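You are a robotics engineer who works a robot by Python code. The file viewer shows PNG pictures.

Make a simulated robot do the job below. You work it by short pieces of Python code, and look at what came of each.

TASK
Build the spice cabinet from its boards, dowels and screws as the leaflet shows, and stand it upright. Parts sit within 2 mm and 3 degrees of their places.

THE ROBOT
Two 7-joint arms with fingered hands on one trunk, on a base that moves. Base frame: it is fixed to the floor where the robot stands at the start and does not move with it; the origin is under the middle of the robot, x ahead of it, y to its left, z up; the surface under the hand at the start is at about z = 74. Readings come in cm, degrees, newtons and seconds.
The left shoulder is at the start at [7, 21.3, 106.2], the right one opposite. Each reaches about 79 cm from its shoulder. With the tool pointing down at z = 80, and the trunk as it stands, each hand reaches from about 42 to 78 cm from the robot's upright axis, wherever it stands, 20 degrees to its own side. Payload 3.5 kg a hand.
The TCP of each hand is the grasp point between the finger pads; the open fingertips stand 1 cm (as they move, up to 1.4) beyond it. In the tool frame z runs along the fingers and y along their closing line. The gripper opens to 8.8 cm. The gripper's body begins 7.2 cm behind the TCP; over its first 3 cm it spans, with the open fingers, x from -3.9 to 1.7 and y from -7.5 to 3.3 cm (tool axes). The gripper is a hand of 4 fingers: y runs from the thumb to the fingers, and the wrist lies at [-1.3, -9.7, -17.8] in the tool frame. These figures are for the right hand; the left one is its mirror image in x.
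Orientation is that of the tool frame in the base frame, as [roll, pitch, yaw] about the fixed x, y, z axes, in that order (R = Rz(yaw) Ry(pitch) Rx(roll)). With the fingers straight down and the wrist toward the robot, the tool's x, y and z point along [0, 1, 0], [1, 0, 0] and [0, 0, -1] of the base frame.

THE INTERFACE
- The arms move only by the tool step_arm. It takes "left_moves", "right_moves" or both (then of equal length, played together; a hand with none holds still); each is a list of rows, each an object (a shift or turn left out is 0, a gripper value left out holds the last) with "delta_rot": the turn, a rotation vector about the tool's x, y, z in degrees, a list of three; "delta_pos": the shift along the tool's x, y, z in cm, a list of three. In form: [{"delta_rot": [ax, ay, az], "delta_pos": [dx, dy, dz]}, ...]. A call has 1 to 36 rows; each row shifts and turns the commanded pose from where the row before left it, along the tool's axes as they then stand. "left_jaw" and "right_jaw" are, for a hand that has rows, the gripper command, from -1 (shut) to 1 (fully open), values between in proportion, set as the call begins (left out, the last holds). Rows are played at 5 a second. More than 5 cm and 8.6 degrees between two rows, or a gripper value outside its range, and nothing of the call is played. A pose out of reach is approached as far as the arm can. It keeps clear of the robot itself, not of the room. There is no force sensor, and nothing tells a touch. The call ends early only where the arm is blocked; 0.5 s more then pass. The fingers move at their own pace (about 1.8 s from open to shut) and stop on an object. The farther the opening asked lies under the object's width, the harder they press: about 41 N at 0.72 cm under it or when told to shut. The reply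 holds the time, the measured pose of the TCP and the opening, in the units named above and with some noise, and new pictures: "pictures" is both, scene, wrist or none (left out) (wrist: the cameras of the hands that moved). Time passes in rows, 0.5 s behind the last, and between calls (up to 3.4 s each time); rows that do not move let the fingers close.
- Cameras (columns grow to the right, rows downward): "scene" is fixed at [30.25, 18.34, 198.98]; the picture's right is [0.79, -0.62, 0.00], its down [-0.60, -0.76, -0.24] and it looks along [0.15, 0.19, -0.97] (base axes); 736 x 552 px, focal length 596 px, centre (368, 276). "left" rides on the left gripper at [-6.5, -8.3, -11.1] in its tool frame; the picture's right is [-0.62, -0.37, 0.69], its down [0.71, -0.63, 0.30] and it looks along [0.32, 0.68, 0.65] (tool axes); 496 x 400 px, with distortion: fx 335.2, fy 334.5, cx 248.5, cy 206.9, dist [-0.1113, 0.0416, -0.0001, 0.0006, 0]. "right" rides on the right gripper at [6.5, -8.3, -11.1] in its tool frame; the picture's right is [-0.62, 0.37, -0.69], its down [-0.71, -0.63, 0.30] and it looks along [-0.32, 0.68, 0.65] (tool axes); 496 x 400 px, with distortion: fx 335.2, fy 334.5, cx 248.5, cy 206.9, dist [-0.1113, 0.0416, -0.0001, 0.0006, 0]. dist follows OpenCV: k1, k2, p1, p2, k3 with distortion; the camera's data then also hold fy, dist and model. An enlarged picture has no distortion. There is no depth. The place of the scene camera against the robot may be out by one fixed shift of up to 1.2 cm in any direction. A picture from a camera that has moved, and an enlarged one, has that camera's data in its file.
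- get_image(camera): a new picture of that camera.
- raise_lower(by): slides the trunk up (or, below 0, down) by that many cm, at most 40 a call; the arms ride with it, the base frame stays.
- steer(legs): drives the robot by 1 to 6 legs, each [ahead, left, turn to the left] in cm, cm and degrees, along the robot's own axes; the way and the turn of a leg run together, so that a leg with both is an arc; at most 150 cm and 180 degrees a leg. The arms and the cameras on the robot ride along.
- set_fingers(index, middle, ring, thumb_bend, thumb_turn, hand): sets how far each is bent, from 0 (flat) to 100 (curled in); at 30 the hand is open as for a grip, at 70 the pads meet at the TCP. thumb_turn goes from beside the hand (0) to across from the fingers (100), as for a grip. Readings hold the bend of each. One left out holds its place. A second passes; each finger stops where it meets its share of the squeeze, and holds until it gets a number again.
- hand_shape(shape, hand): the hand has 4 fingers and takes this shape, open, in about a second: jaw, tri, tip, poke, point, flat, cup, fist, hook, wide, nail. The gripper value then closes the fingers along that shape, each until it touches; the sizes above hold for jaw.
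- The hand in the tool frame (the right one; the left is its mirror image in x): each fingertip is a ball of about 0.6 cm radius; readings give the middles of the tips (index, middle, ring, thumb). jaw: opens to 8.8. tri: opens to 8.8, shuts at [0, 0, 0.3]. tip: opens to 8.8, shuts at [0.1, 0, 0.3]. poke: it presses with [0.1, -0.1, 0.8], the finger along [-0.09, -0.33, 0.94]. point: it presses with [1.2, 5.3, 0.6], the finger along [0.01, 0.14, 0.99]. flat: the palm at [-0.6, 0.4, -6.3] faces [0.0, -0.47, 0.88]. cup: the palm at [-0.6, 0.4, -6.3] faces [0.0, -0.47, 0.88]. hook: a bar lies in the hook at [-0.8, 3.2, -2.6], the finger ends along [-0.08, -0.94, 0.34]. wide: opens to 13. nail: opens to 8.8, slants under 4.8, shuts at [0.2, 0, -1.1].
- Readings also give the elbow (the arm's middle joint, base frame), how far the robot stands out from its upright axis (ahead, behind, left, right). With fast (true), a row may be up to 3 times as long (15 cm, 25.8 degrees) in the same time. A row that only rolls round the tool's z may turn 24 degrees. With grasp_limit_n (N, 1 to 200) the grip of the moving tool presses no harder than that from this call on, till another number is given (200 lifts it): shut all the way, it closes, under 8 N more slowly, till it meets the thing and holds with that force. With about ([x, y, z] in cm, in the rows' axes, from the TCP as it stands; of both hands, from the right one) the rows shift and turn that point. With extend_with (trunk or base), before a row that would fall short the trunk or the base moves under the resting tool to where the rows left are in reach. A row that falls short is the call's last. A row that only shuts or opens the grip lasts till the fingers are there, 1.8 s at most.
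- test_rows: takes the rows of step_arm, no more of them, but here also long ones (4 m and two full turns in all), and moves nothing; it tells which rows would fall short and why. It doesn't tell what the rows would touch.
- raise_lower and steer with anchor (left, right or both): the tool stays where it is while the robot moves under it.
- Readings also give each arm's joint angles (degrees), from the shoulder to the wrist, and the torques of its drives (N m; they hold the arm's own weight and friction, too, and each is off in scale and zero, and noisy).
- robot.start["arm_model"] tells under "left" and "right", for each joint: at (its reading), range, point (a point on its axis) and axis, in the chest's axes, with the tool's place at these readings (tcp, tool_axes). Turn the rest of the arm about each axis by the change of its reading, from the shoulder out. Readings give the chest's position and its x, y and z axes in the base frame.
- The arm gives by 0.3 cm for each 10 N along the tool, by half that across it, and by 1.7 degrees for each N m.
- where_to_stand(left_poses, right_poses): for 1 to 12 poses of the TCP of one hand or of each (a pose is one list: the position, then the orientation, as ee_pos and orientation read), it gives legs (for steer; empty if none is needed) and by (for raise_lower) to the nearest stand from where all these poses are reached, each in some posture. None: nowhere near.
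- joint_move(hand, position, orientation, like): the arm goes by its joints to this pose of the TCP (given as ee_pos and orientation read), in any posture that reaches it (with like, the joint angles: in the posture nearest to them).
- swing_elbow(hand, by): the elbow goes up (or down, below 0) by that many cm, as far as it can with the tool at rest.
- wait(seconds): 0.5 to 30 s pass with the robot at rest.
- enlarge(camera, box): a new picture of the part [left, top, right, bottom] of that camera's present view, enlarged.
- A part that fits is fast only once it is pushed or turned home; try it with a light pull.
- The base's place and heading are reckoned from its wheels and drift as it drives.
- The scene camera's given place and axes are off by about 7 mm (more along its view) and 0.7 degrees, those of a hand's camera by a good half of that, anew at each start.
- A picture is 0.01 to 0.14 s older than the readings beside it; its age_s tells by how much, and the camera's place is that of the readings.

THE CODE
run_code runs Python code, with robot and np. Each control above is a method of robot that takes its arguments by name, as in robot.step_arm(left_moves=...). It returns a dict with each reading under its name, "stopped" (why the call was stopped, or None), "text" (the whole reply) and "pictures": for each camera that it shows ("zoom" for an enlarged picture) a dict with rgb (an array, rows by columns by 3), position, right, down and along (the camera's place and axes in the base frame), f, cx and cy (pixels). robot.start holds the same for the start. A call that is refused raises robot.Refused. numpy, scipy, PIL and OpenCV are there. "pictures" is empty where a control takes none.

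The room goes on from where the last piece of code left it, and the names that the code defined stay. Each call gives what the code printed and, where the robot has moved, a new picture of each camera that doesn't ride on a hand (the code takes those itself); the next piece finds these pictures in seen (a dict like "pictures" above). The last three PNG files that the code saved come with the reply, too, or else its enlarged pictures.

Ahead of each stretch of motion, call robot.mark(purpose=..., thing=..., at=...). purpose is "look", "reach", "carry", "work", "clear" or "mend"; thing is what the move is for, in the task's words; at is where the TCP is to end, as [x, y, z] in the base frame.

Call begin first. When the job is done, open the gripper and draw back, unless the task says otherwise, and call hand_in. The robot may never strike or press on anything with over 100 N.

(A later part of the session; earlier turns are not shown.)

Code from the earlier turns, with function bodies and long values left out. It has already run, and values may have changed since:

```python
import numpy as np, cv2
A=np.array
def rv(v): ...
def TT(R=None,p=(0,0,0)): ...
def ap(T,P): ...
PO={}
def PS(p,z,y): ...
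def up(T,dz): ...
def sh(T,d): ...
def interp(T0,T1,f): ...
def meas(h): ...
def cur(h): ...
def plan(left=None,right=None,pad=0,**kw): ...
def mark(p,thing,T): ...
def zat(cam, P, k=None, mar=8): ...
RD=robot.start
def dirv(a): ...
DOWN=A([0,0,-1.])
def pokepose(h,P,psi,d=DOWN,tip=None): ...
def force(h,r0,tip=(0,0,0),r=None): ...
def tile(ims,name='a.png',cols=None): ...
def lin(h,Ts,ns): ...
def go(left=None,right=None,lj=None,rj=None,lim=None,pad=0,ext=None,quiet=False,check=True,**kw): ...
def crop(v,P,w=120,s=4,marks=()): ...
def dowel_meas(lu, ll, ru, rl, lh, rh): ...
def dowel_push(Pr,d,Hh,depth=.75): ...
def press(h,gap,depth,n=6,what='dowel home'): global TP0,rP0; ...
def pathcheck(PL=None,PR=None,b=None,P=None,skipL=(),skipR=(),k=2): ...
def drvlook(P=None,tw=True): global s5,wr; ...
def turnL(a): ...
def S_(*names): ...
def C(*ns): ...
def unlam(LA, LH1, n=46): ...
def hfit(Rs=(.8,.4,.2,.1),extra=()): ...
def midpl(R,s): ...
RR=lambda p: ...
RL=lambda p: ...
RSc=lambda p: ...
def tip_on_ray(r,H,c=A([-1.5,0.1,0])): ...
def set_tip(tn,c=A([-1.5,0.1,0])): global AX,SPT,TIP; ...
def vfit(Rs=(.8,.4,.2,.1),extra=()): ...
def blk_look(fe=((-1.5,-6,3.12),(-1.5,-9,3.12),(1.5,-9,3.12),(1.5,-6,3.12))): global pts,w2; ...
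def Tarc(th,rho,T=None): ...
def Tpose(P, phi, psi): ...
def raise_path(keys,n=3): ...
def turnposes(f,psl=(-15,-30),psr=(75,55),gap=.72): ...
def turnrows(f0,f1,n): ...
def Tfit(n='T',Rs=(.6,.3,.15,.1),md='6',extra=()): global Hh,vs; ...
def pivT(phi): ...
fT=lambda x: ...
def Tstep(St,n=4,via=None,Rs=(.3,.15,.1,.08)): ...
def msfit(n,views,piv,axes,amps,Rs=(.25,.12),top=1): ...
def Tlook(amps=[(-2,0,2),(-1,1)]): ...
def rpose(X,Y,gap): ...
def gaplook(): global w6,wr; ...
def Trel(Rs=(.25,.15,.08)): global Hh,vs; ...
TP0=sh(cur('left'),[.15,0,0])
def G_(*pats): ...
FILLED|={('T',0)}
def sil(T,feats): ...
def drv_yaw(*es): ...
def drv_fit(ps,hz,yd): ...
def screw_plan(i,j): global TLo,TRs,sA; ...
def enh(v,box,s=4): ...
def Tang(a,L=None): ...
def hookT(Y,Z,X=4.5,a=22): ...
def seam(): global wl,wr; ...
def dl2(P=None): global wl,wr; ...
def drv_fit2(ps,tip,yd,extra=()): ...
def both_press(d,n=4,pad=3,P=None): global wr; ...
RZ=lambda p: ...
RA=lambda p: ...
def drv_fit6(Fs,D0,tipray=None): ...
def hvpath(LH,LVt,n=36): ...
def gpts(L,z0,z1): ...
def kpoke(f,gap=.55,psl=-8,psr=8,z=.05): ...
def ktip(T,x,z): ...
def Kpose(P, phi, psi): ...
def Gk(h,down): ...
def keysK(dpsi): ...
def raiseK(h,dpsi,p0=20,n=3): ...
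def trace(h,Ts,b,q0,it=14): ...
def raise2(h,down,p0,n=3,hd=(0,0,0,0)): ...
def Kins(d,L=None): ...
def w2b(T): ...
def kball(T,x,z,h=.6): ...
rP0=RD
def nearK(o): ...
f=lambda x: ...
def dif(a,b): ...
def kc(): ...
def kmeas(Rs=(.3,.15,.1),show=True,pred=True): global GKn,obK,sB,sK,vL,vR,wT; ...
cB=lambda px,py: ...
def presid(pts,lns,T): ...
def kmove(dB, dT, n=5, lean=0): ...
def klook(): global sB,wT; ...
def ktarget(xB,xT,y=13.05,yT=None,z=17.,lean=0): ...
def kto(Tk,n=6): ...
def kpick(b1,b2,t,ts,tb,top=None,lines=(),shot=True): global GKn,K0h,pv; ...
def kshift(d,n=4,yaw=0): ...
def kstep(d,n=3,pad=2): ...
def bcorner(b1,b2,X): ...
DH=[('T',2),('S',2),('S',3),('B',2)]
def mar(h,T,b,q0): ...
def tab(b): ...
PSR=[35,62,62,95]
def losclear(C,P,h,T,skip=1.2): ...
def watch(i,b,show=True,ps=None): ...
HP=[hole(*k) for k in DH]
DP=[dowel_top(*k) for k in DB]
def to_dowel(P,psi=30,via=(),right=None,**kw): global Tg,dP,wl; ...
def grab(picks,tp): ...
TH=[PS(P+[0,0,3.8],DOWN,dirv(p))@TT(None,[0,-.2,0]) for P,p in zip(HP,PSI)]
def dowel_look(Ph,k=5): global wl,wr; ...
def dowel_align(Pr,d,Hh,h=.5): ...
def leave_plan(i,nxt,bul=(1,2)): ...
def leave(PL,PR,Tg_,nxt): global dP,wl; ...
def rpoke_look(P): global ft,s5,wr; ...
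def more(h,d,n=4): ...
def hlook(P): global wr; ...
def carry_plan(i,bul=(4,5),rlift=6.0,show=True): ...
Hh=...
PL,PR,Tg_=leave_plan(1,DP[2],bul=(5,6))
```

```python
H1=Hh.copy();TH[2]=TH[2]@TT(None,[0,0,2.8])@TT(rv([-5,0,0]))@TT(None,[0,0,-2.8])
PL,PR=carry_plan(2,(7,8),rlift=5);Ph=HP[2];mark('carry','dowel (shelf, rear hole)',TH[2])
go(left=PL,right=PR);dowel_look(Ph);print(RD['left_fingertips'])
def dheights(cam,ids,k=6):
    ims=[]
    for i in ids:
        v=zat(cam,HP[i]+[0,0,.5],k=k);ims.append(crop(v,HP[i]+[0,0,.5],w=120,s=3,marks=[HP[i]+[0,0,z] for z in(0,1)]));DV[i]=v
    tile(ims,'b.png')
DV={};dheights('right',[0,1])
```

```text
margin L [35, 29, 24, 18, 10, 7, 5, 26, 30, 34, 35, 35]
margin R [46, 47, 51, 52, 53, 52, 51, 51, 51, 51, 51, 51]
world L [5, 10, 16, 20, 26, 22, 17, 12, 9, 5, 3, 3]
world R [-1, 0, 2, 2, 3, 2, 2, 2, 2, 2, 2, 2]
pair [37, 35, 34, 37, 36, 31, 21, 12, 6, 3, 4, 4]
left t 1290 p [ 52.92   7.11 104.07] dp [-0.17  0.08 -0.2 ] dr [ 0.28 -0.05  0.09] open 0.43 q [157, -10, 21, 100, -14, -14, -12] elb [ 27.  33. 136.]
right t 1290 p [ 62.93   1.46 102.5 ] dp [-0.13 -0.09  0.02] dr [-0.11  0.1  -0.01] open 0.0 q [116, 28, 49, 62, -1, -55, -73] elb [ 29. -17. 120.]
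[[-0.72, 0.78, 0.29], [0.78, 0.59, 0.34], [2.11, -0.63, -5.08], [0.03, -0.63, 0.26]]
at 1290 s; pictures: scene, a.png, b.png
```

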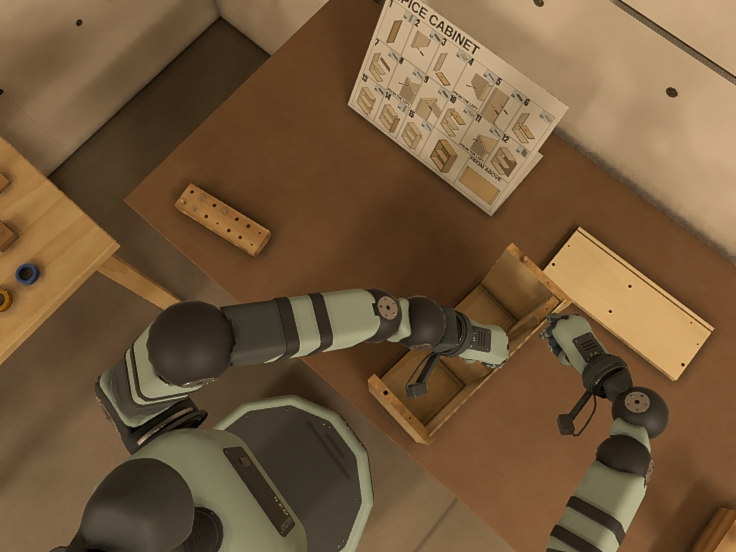

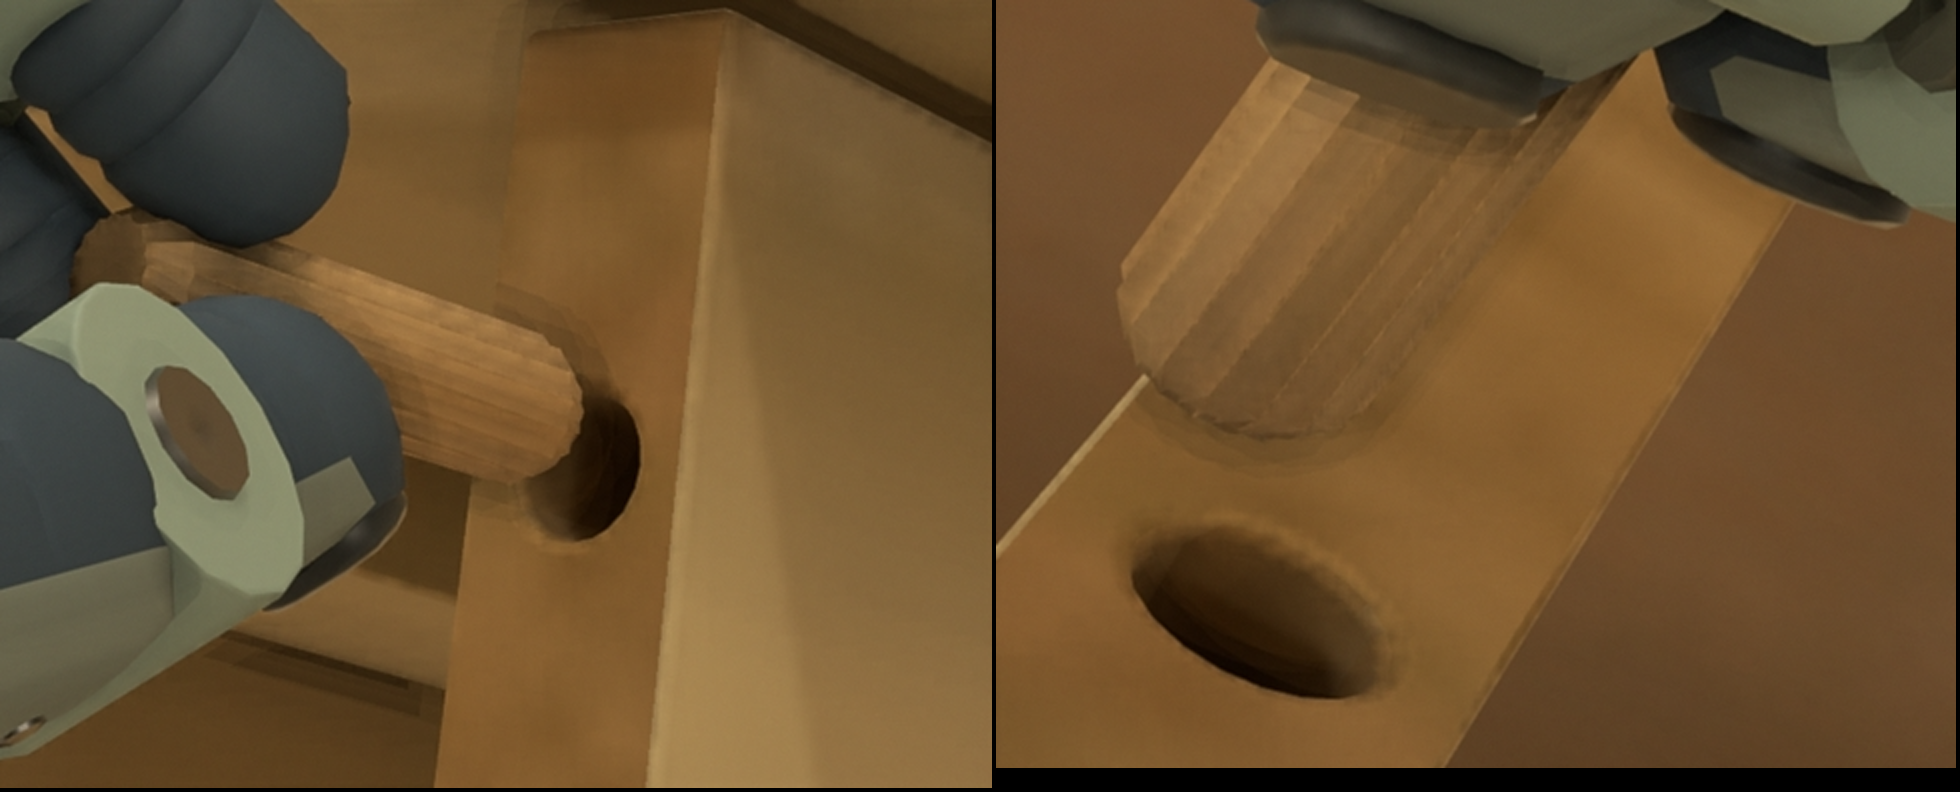

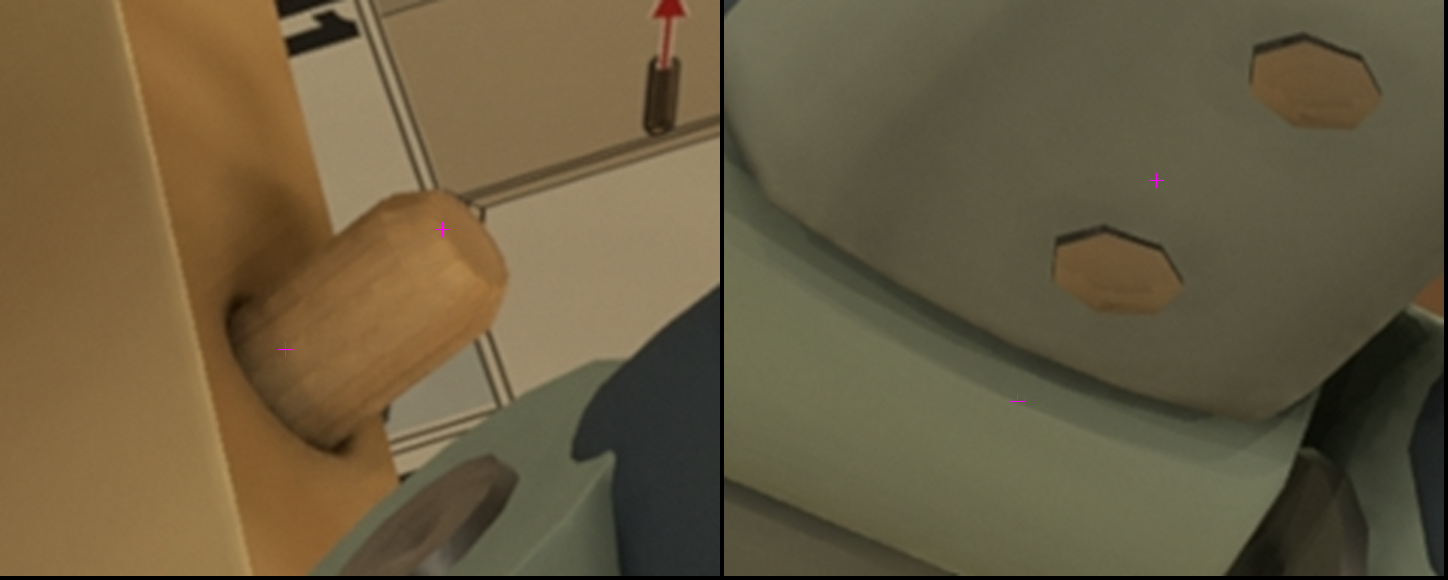

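```python
Pr,d,Hh=dowel_meas([(280,240),(545,334)],[(403,450),(505,482)],[(1272,58),(1123,263)],[(1648,52),(1372,408)],(582,467),(1257,610))
assert -d[2]>.98
dowel_align(Pr,d,Hh)
```

```text
dir [-0.071  0.006 -0.997] lean 4.1 rim-hole [-0.47 -0.01  1.11] [0.064 0.064 0.092 0.092] hole [ 53.46   6.68 100.4 ] in hand [-0.12  0.01  2.71] [-0.055 -0.13   0.99 ]
left t 1291 p [ 53.32   7.05 103.52] dp [-0.05 -0.   -0.13] dr [0.02 0.31 0.13] open 0.43 q [156, -9, 24, 103, -9, -9, -15] elb [ 27.  33. 135.]
at 1291 s; pictures: scene, a.png
```

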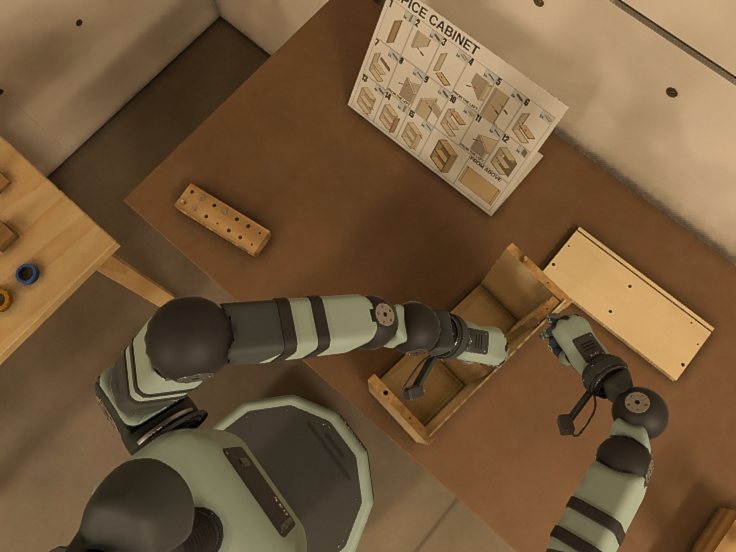

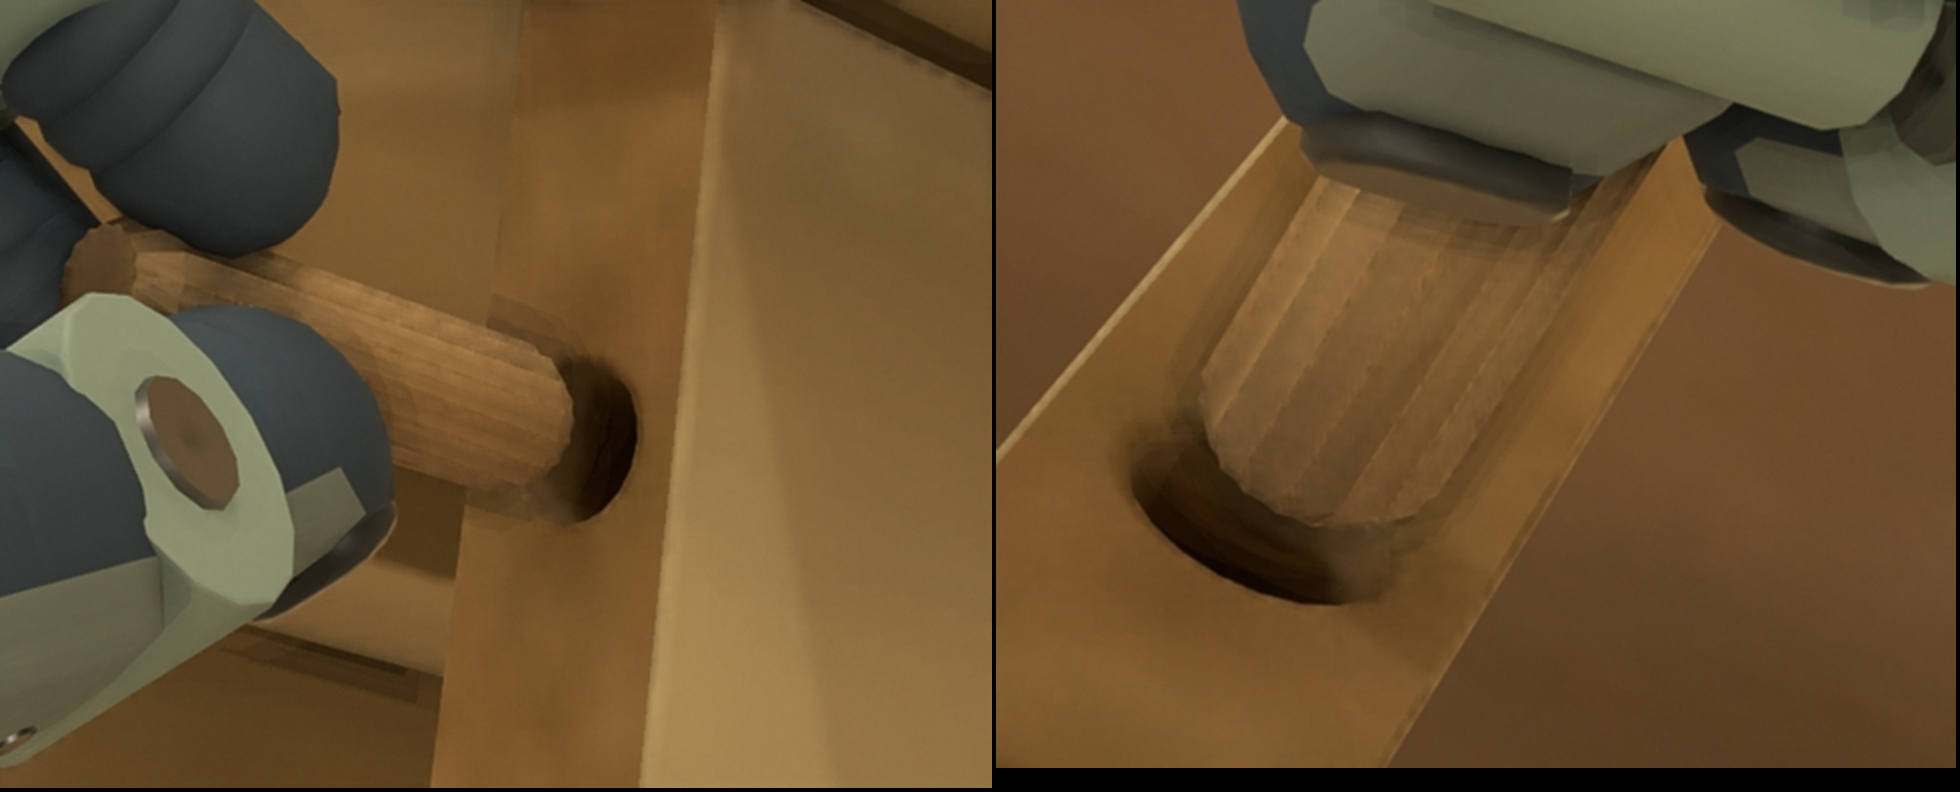

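```python
Pr,d,Hh=dowel_meas([(270,250),(535,343)],[(395,460),(495,491)],[(1320,176),(1203,371)],[(1668,145),(1440,497)],(578,444),(1258,516))
assert np.linalg.norm((Pr-Hh)[:2])<.3 and -d[2]>.995
dowel_push(Pr,d,Hh,.7)
```

```text
dir [ 0.    -0.007 -1.   ] lean 0.4 rim-hole [ 0.02 -0.02  0.49] [0.036 0.036 0.016 0.016] hole [ 53.38   6.64 100.35] in hand [-0.07 -0.01  2.59] [-0.053 -0.124  0.991]
left t 1293 p [ 53.31   7.05 102.46] dp [-0.04 -0.01 -0.  ] dr [-0.03 -0.18  0.12] open 0.38 q [155, -10, 24, 103, -9, -7, -16] elb [ 28.  33. 135.]
[[-0.69, 0.75, 0.31], [0.87, 0.64, 0.19], [2.14, -0.53, -5.25], [0.03, -0.63, 0.26]]
at 1293 s; pictures: scene, a.png
```

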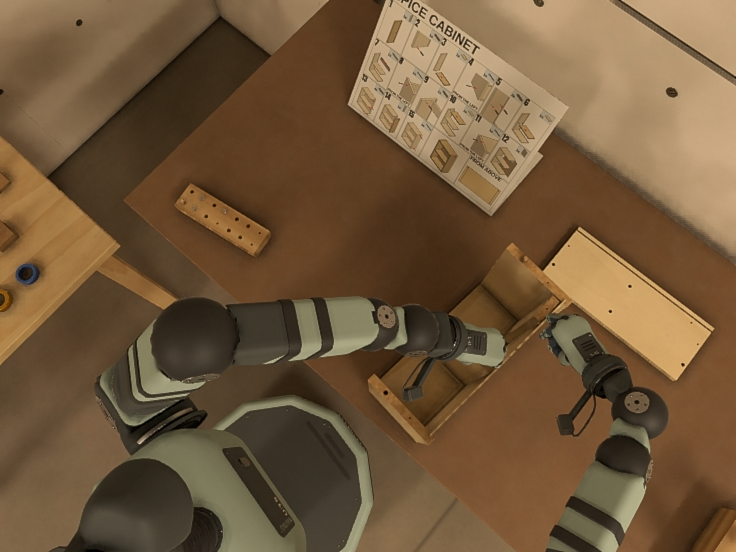

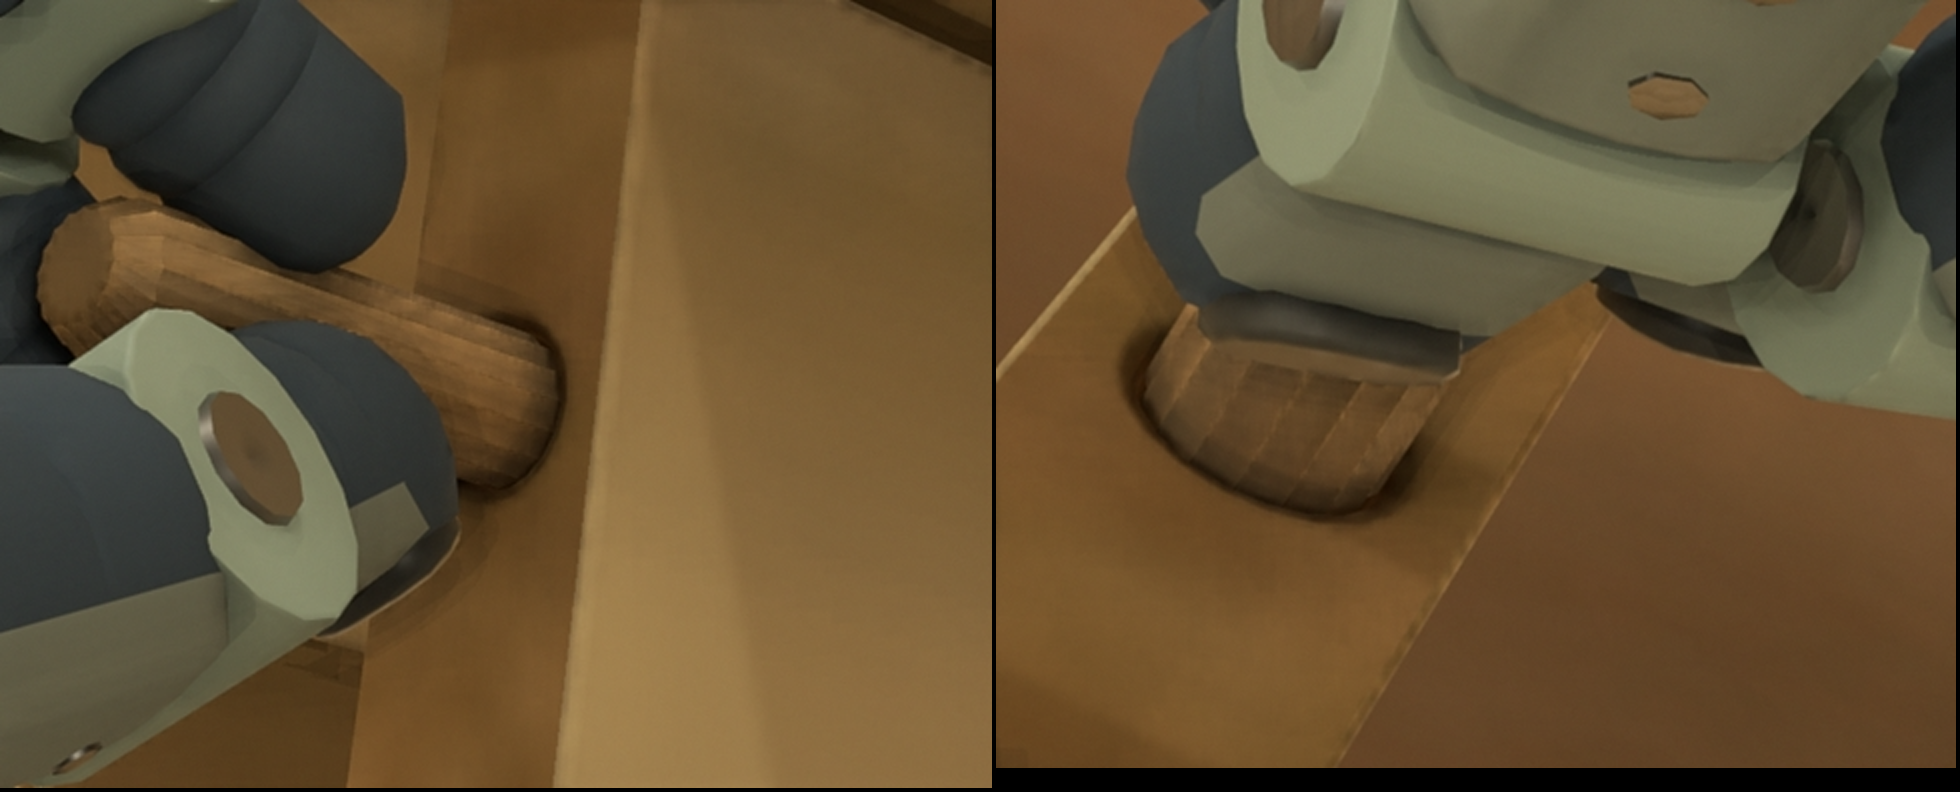

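```python
FILLED.add(DH[2]);PL,PR,Tg_=leave_plan(2,DP[3],bul=(7,8));leave(PL,PR,Tg_,DP[3])
blk_look(fe=((-1.5,3,3.12),(1.5,3,3.12),(1.5,9,3.12),(-1.5,6,3.12)));rpoke_look(Hh+[0,0,2.75])
```

```text
margin L [38, 36, 31, 24, 15, -1, 14, 27, 28, 29]
margin R [51, 51, 50, 52, 46, 48, 48, 48, 48, 48]
world L [1, 2, 7, 13, 21, 25, 18, 11, 6, 5]
world R [2, 2, 2, 3, 3, 2, 2, 2, 2, 2]
pair [4, 4, 5, 15, 27, 33, 42, 52, 55, 55]
Traceback (most recent call last):
  File "code675", line 1, in <module>
    FILLED.add(DH[2]);PL,PR,Tg_=leave_plan(2,DP[3],bul=(7,8));leave(PL,PR,Tg_,DP[3])
                                                              ~~~~~^^^^^^^^^^^^^^^^^
  File "code662", line 10, in leave
    mark('reach','dowel (next one); right finger to the set dowel',Tg_);go(left=PL,right=PR,lj=jaw(1.6));dP=nxt;wl=zat('left',[dP,dP+[0,0,2]],k=5)
                                                                        ~~^^^^^^^^^^^^^^^^^^^^^^^^^^^^^^
  File "code90", line 8, in go
    if 'every row is in reach' not in r['text']: raise RuntimeError('not run, %d rows: '%n+r['text'][:420])
                                                 ^^^^^^^^^^^^^^^^^^^^^^^^^^^^^^^^^^^^^^^^^^^^^^^^^^^^^^^^^^
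RuntimeError: not run, 27 rows: left hand would fall short: row 17, 18, 19, 20, 21, 22, 23 (row 17: joint 1, 5 at its end (1 is at the shoulder); short by 2.4 cm and 2.0 degrees; another posture of the arm reaches the last pose; with extend_with the robot looks for a place from which the rows are in reach)
left fingertips at the last pose, as now bent (base frame): [[30.0, 80.8, 79.8], [28.9, 81.9, 79.9], [27.2, 82.2, 85.3], [28.5, 80.5, 79.9]]
rig
at 1293 s; pictures: scene
```

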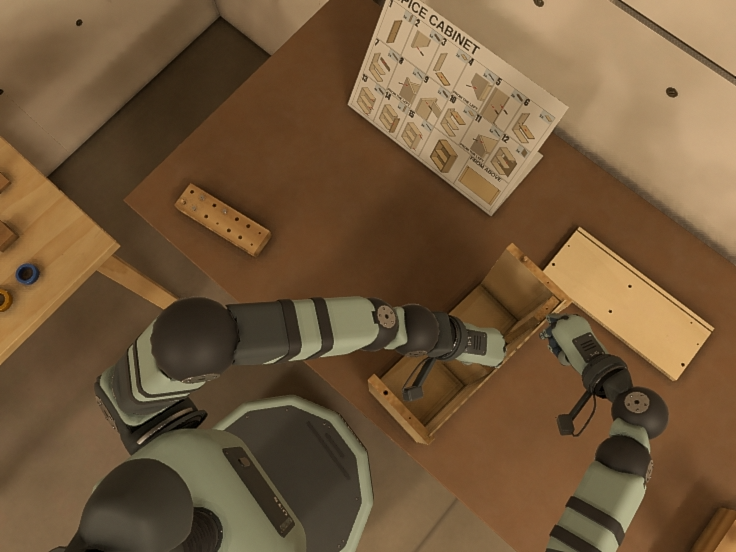

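```python
def leave_plan(i,nxt,bul=(1,2),zs=(108,104,92)):
    T0=cur('left');Tg_=PS(nxt+[0,0,-.2],DOWN,dirv(30));at=lambda f_,du,z:TT(interp(T0,Tg_,f_)[:3,:3],[*(interp(T0,Tg_,f_)[:2,3]+[du,0]),z])
    W=[(up(T0,3),10),at(.25,bul[0],zs[0]),at(.55,bul[1],zs[1]),at(.85,bul[1]*.6,zs[2]),up(Tg_,7),(up(Tg_,1.9),8)]
    PL=[T0]*3+list(plan(left=W,v=24)['left'])
    Tp=pokepose('right',Hh+[0,0,3.65],PSR[i]);Tr=cur('right')
    pr=list(plan(right=[(up(interp(Tr,Tp,.35),2),10),(up(interp(Tr,Tp,.8),1.6),10),(Tp,6)])['right']);PR=[Tr]*8+pr;PR+=[Tp]*(len(PL)-len(PR))
    PL+=[PL[-1]]*(len(PR)-len(PL));PL,PR=A(PL),A(PR);pathcheck(PL,PR,skipL=(DH[i][0],'blk'),k=3);return PL,PR,Tg_
PL,PR,Tg_=leave_plan(2,DP[3],bul=(8,13),zs=(107,99,90));leave(PL,PR,Tg_,DP[3])
blk_look(fe=((-1.5,3,3.12),(1.5,3,3.12),(1.5,9,3.12),(-1.5,6,3.12)));rpoke_look(Hh+[0,0,2.75])
```

```text
margin L [38, 36, 32, 26, 22, 14, 16, 28, 28, 29]
margin R [51, 51, 50, 52, 46, 48, 48, 48, 48, 48]
world L [1, 2, 7, 12, 20, 21, 16, 11, 6, 5]
world R [2, 2, 2, 3, 4, 2, 2, 2, 2, 2]
pair [4, 4, 5, 15, 25, 32, 42, 52, 55, 55]
left t 1300 p [42.37 74.98 80.04] dp [-0.18 -0.08 -0.11] dr [-0.19  0.12 -0.11] open 1.66 q [146, 46, -62, 113, -29, 20, -28] elb [ 30.  62. 125.]
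right t 1300 p [ 53.36   6.19 104.89] dp [-0.1  -0.23  0.12] dr [-0.16  0.01 -0.11] open 0.0 q [131, 39, 48, 96, 5, -38, -71] elb [ 22. -20. 125.]
ball-hole [-0.39 -0.46  4.35]
at 1300 s; pictures: scene, a.png, b.png
```

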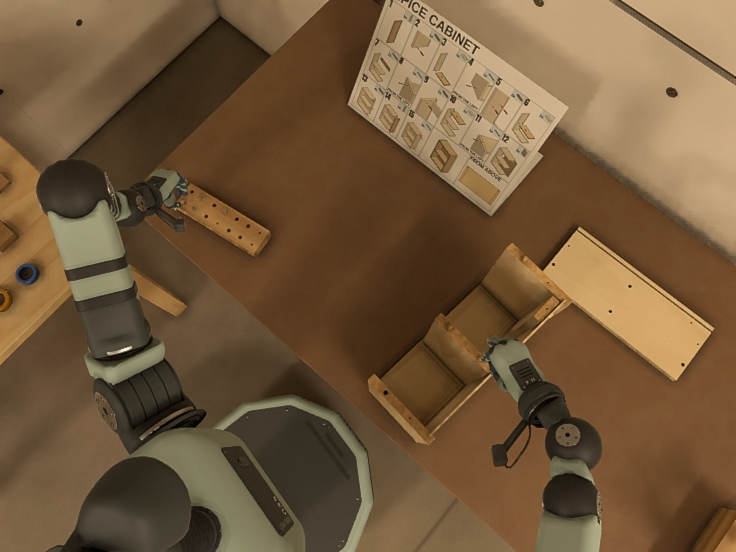

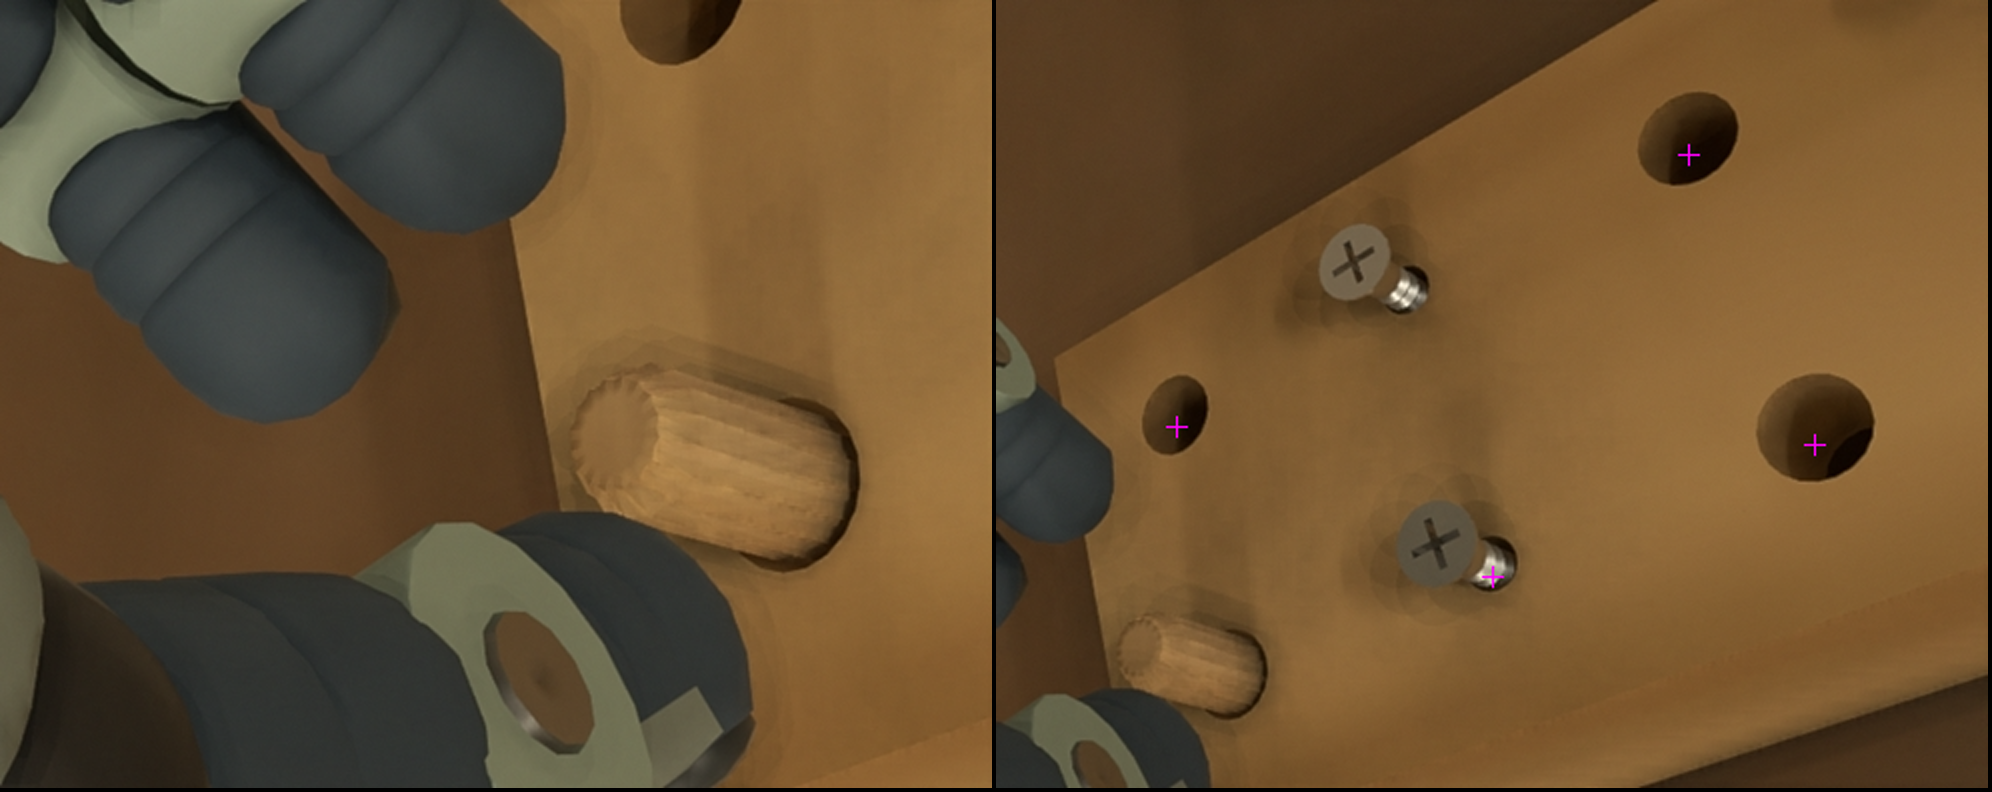

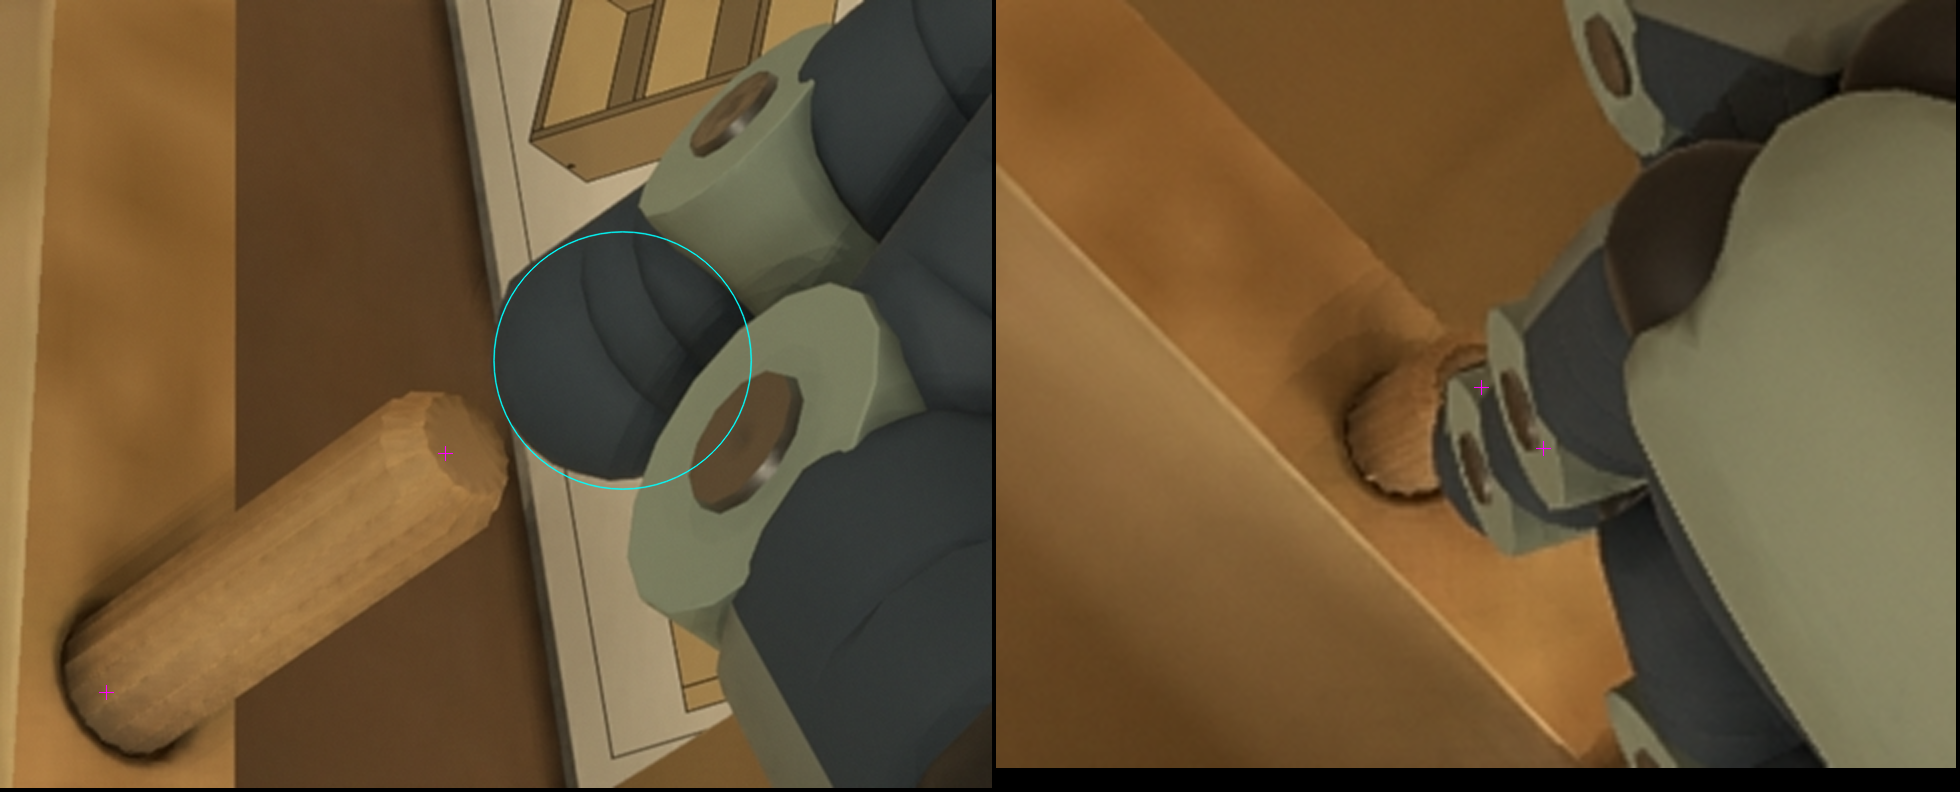

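```python
grab([(1815,427),(1688,138),(1175,414),(1492,563)],(616,436))
def press(h,gap,depth,n=6,what='dowel home',d=(0,0)):
    global rP0,TP0
    rP0=RD;TP0=sh(cur(h),[d[0],d[1],0]);m0=meas(h);mark('work','press '+what,up(TP0,-gap-depth))
    go(**{h:lin(h,[up(TP0,-gap*.4),up(TP0,-gap),up(TP0,-gap-depth)],[2,2,n])},pad=1,quiet=True)
    print('F',force(h,rP0),'moved',(meas(h)[:3,3]-m0[:3,3]).round(2),'lag',(meas(h)[:3,3]-cur(h)[:3,3]).round(2),RD[h+'_fingertips'][0])
press('right',.85,4.8,n=12,d=(.33,.42));hlook(Hh)
```

```text
[ 0.09 -0.07  0.12] [0.001, 0.002, 0.003, 0.004]
[0.06 0.22 1.5 ]
left open 0.33 [[-0.67, 0.62, 0.29], [0.71, 0.51, 0.25], [2.07, -0.56, -5.09], [0.05, -0.89, 0.19]] [70.0, 70.0, 99.0, 67.0, 100.0]
left t 1305 p [42.53 75.1  82.35] dp [-0.18 -0.11 -0.1 ] dr [-0.14  0.04 -0.11] open 0.27 q [148, 42, -65, 114, -30, 17, -26] elb [ 30.  61. 127.]
[[-0.67, 0.62, 0.29], [0.71, 0.51, 0.25], [2.07, -0.56, -5.09], [0.05, -0.89, 0.19]] [70.0, 70.0, 99.0, 67.0, 100.0]
F [  2.1  -2.3 -28.9] moved [ 0.23  0.73 -3.97] lag [-0.19  0.11  1.8 ] [0.15, 0.5, 0.45]
at 1310 s; pictures: scene, a.png, b.png
```

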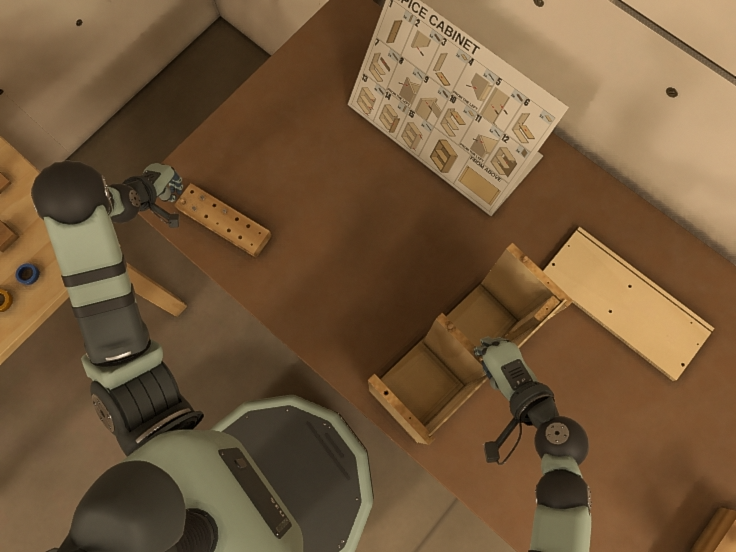

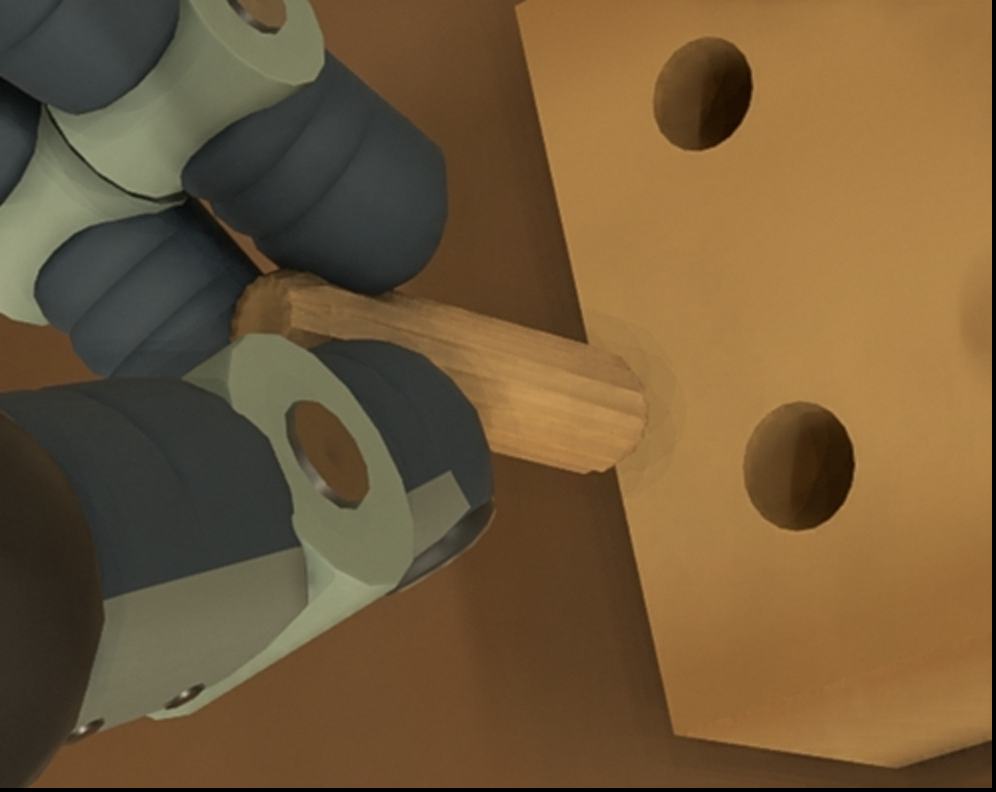

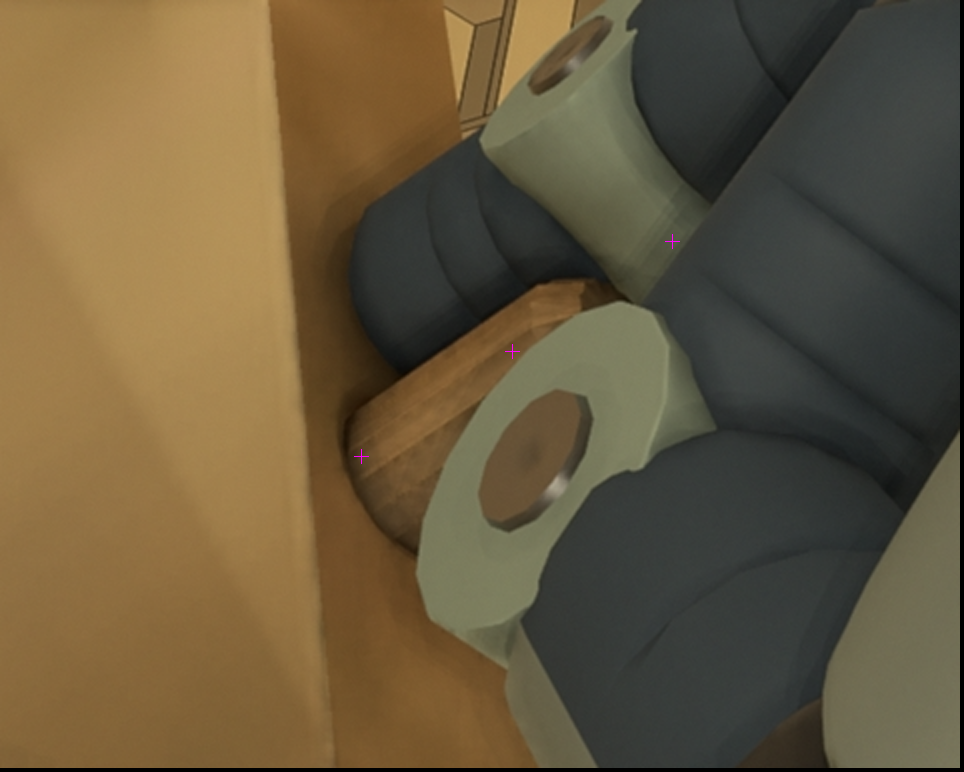

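```python
T0=cur('right');Ta=up(T0,3.0);Tb=sh(up(T0,4.0),-.3*dirv(62));mark('mend','dowel (finger slipped off it)',Tb)
go(right=lin('right',[Ta,Tb],[5,3]),pad=1);rpoke_look(Hh+[0,0,1.4]);print(RD['right_fingertips'])
```

```text
right t 1312 p [ 53.73   6.55 103.19] dp [ 0.08 -0.02  0.07] dr [-0.02  0.05 -0.01] open 0.0 q [130, 38, 47, 96, 3, -36, -71] elb [ 23. -20. 124.]
ball-hole [-0.12 -0.14  2.64]
[[0.34, -0.16, 0.21], [-0.77, -0.35, -3.94], [-2.12, -0.62, -4.63], [0.52, -0.26, -3.43]]
at 1312 s; pictures: scene, b.png
```

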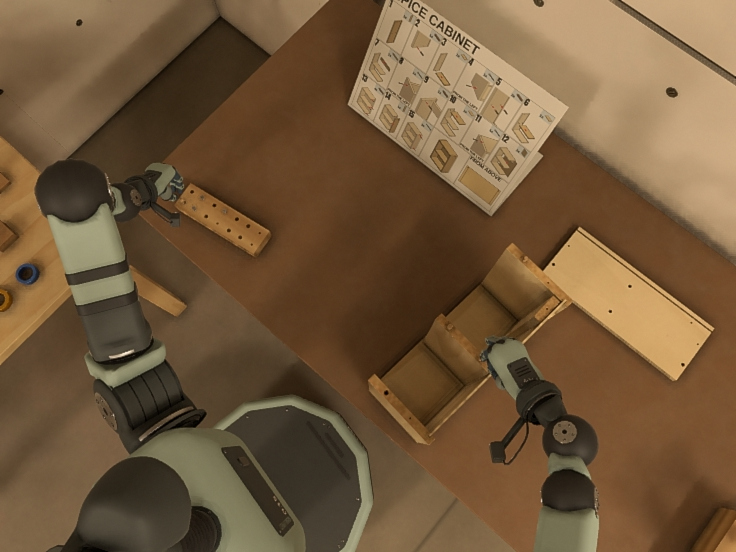

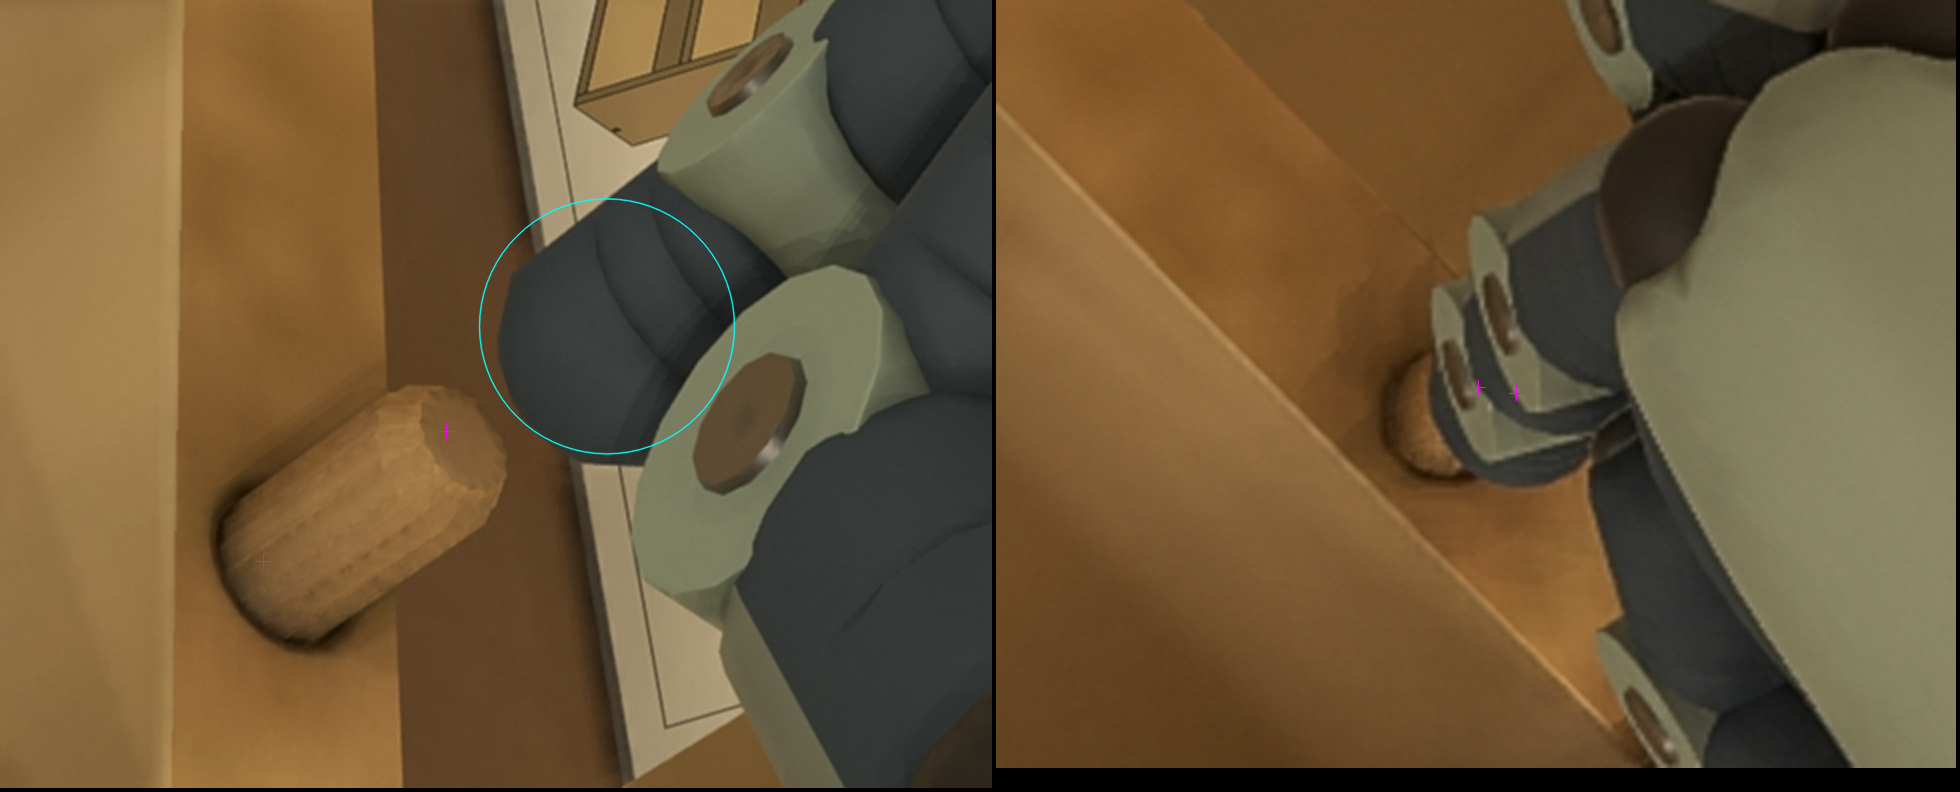

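```python
press('right',.6,3.0,n=9,d=(-.03,-.08));hlook(Hh)
```

```text
F [ -3.6  -4.2 -38.4] moved [-0.2   0.06 -1.08] lag [-0.1   0.12  2.59] [0.17, -0.04, 0.3]
at 1315 s; pictures: scene, b.png
```

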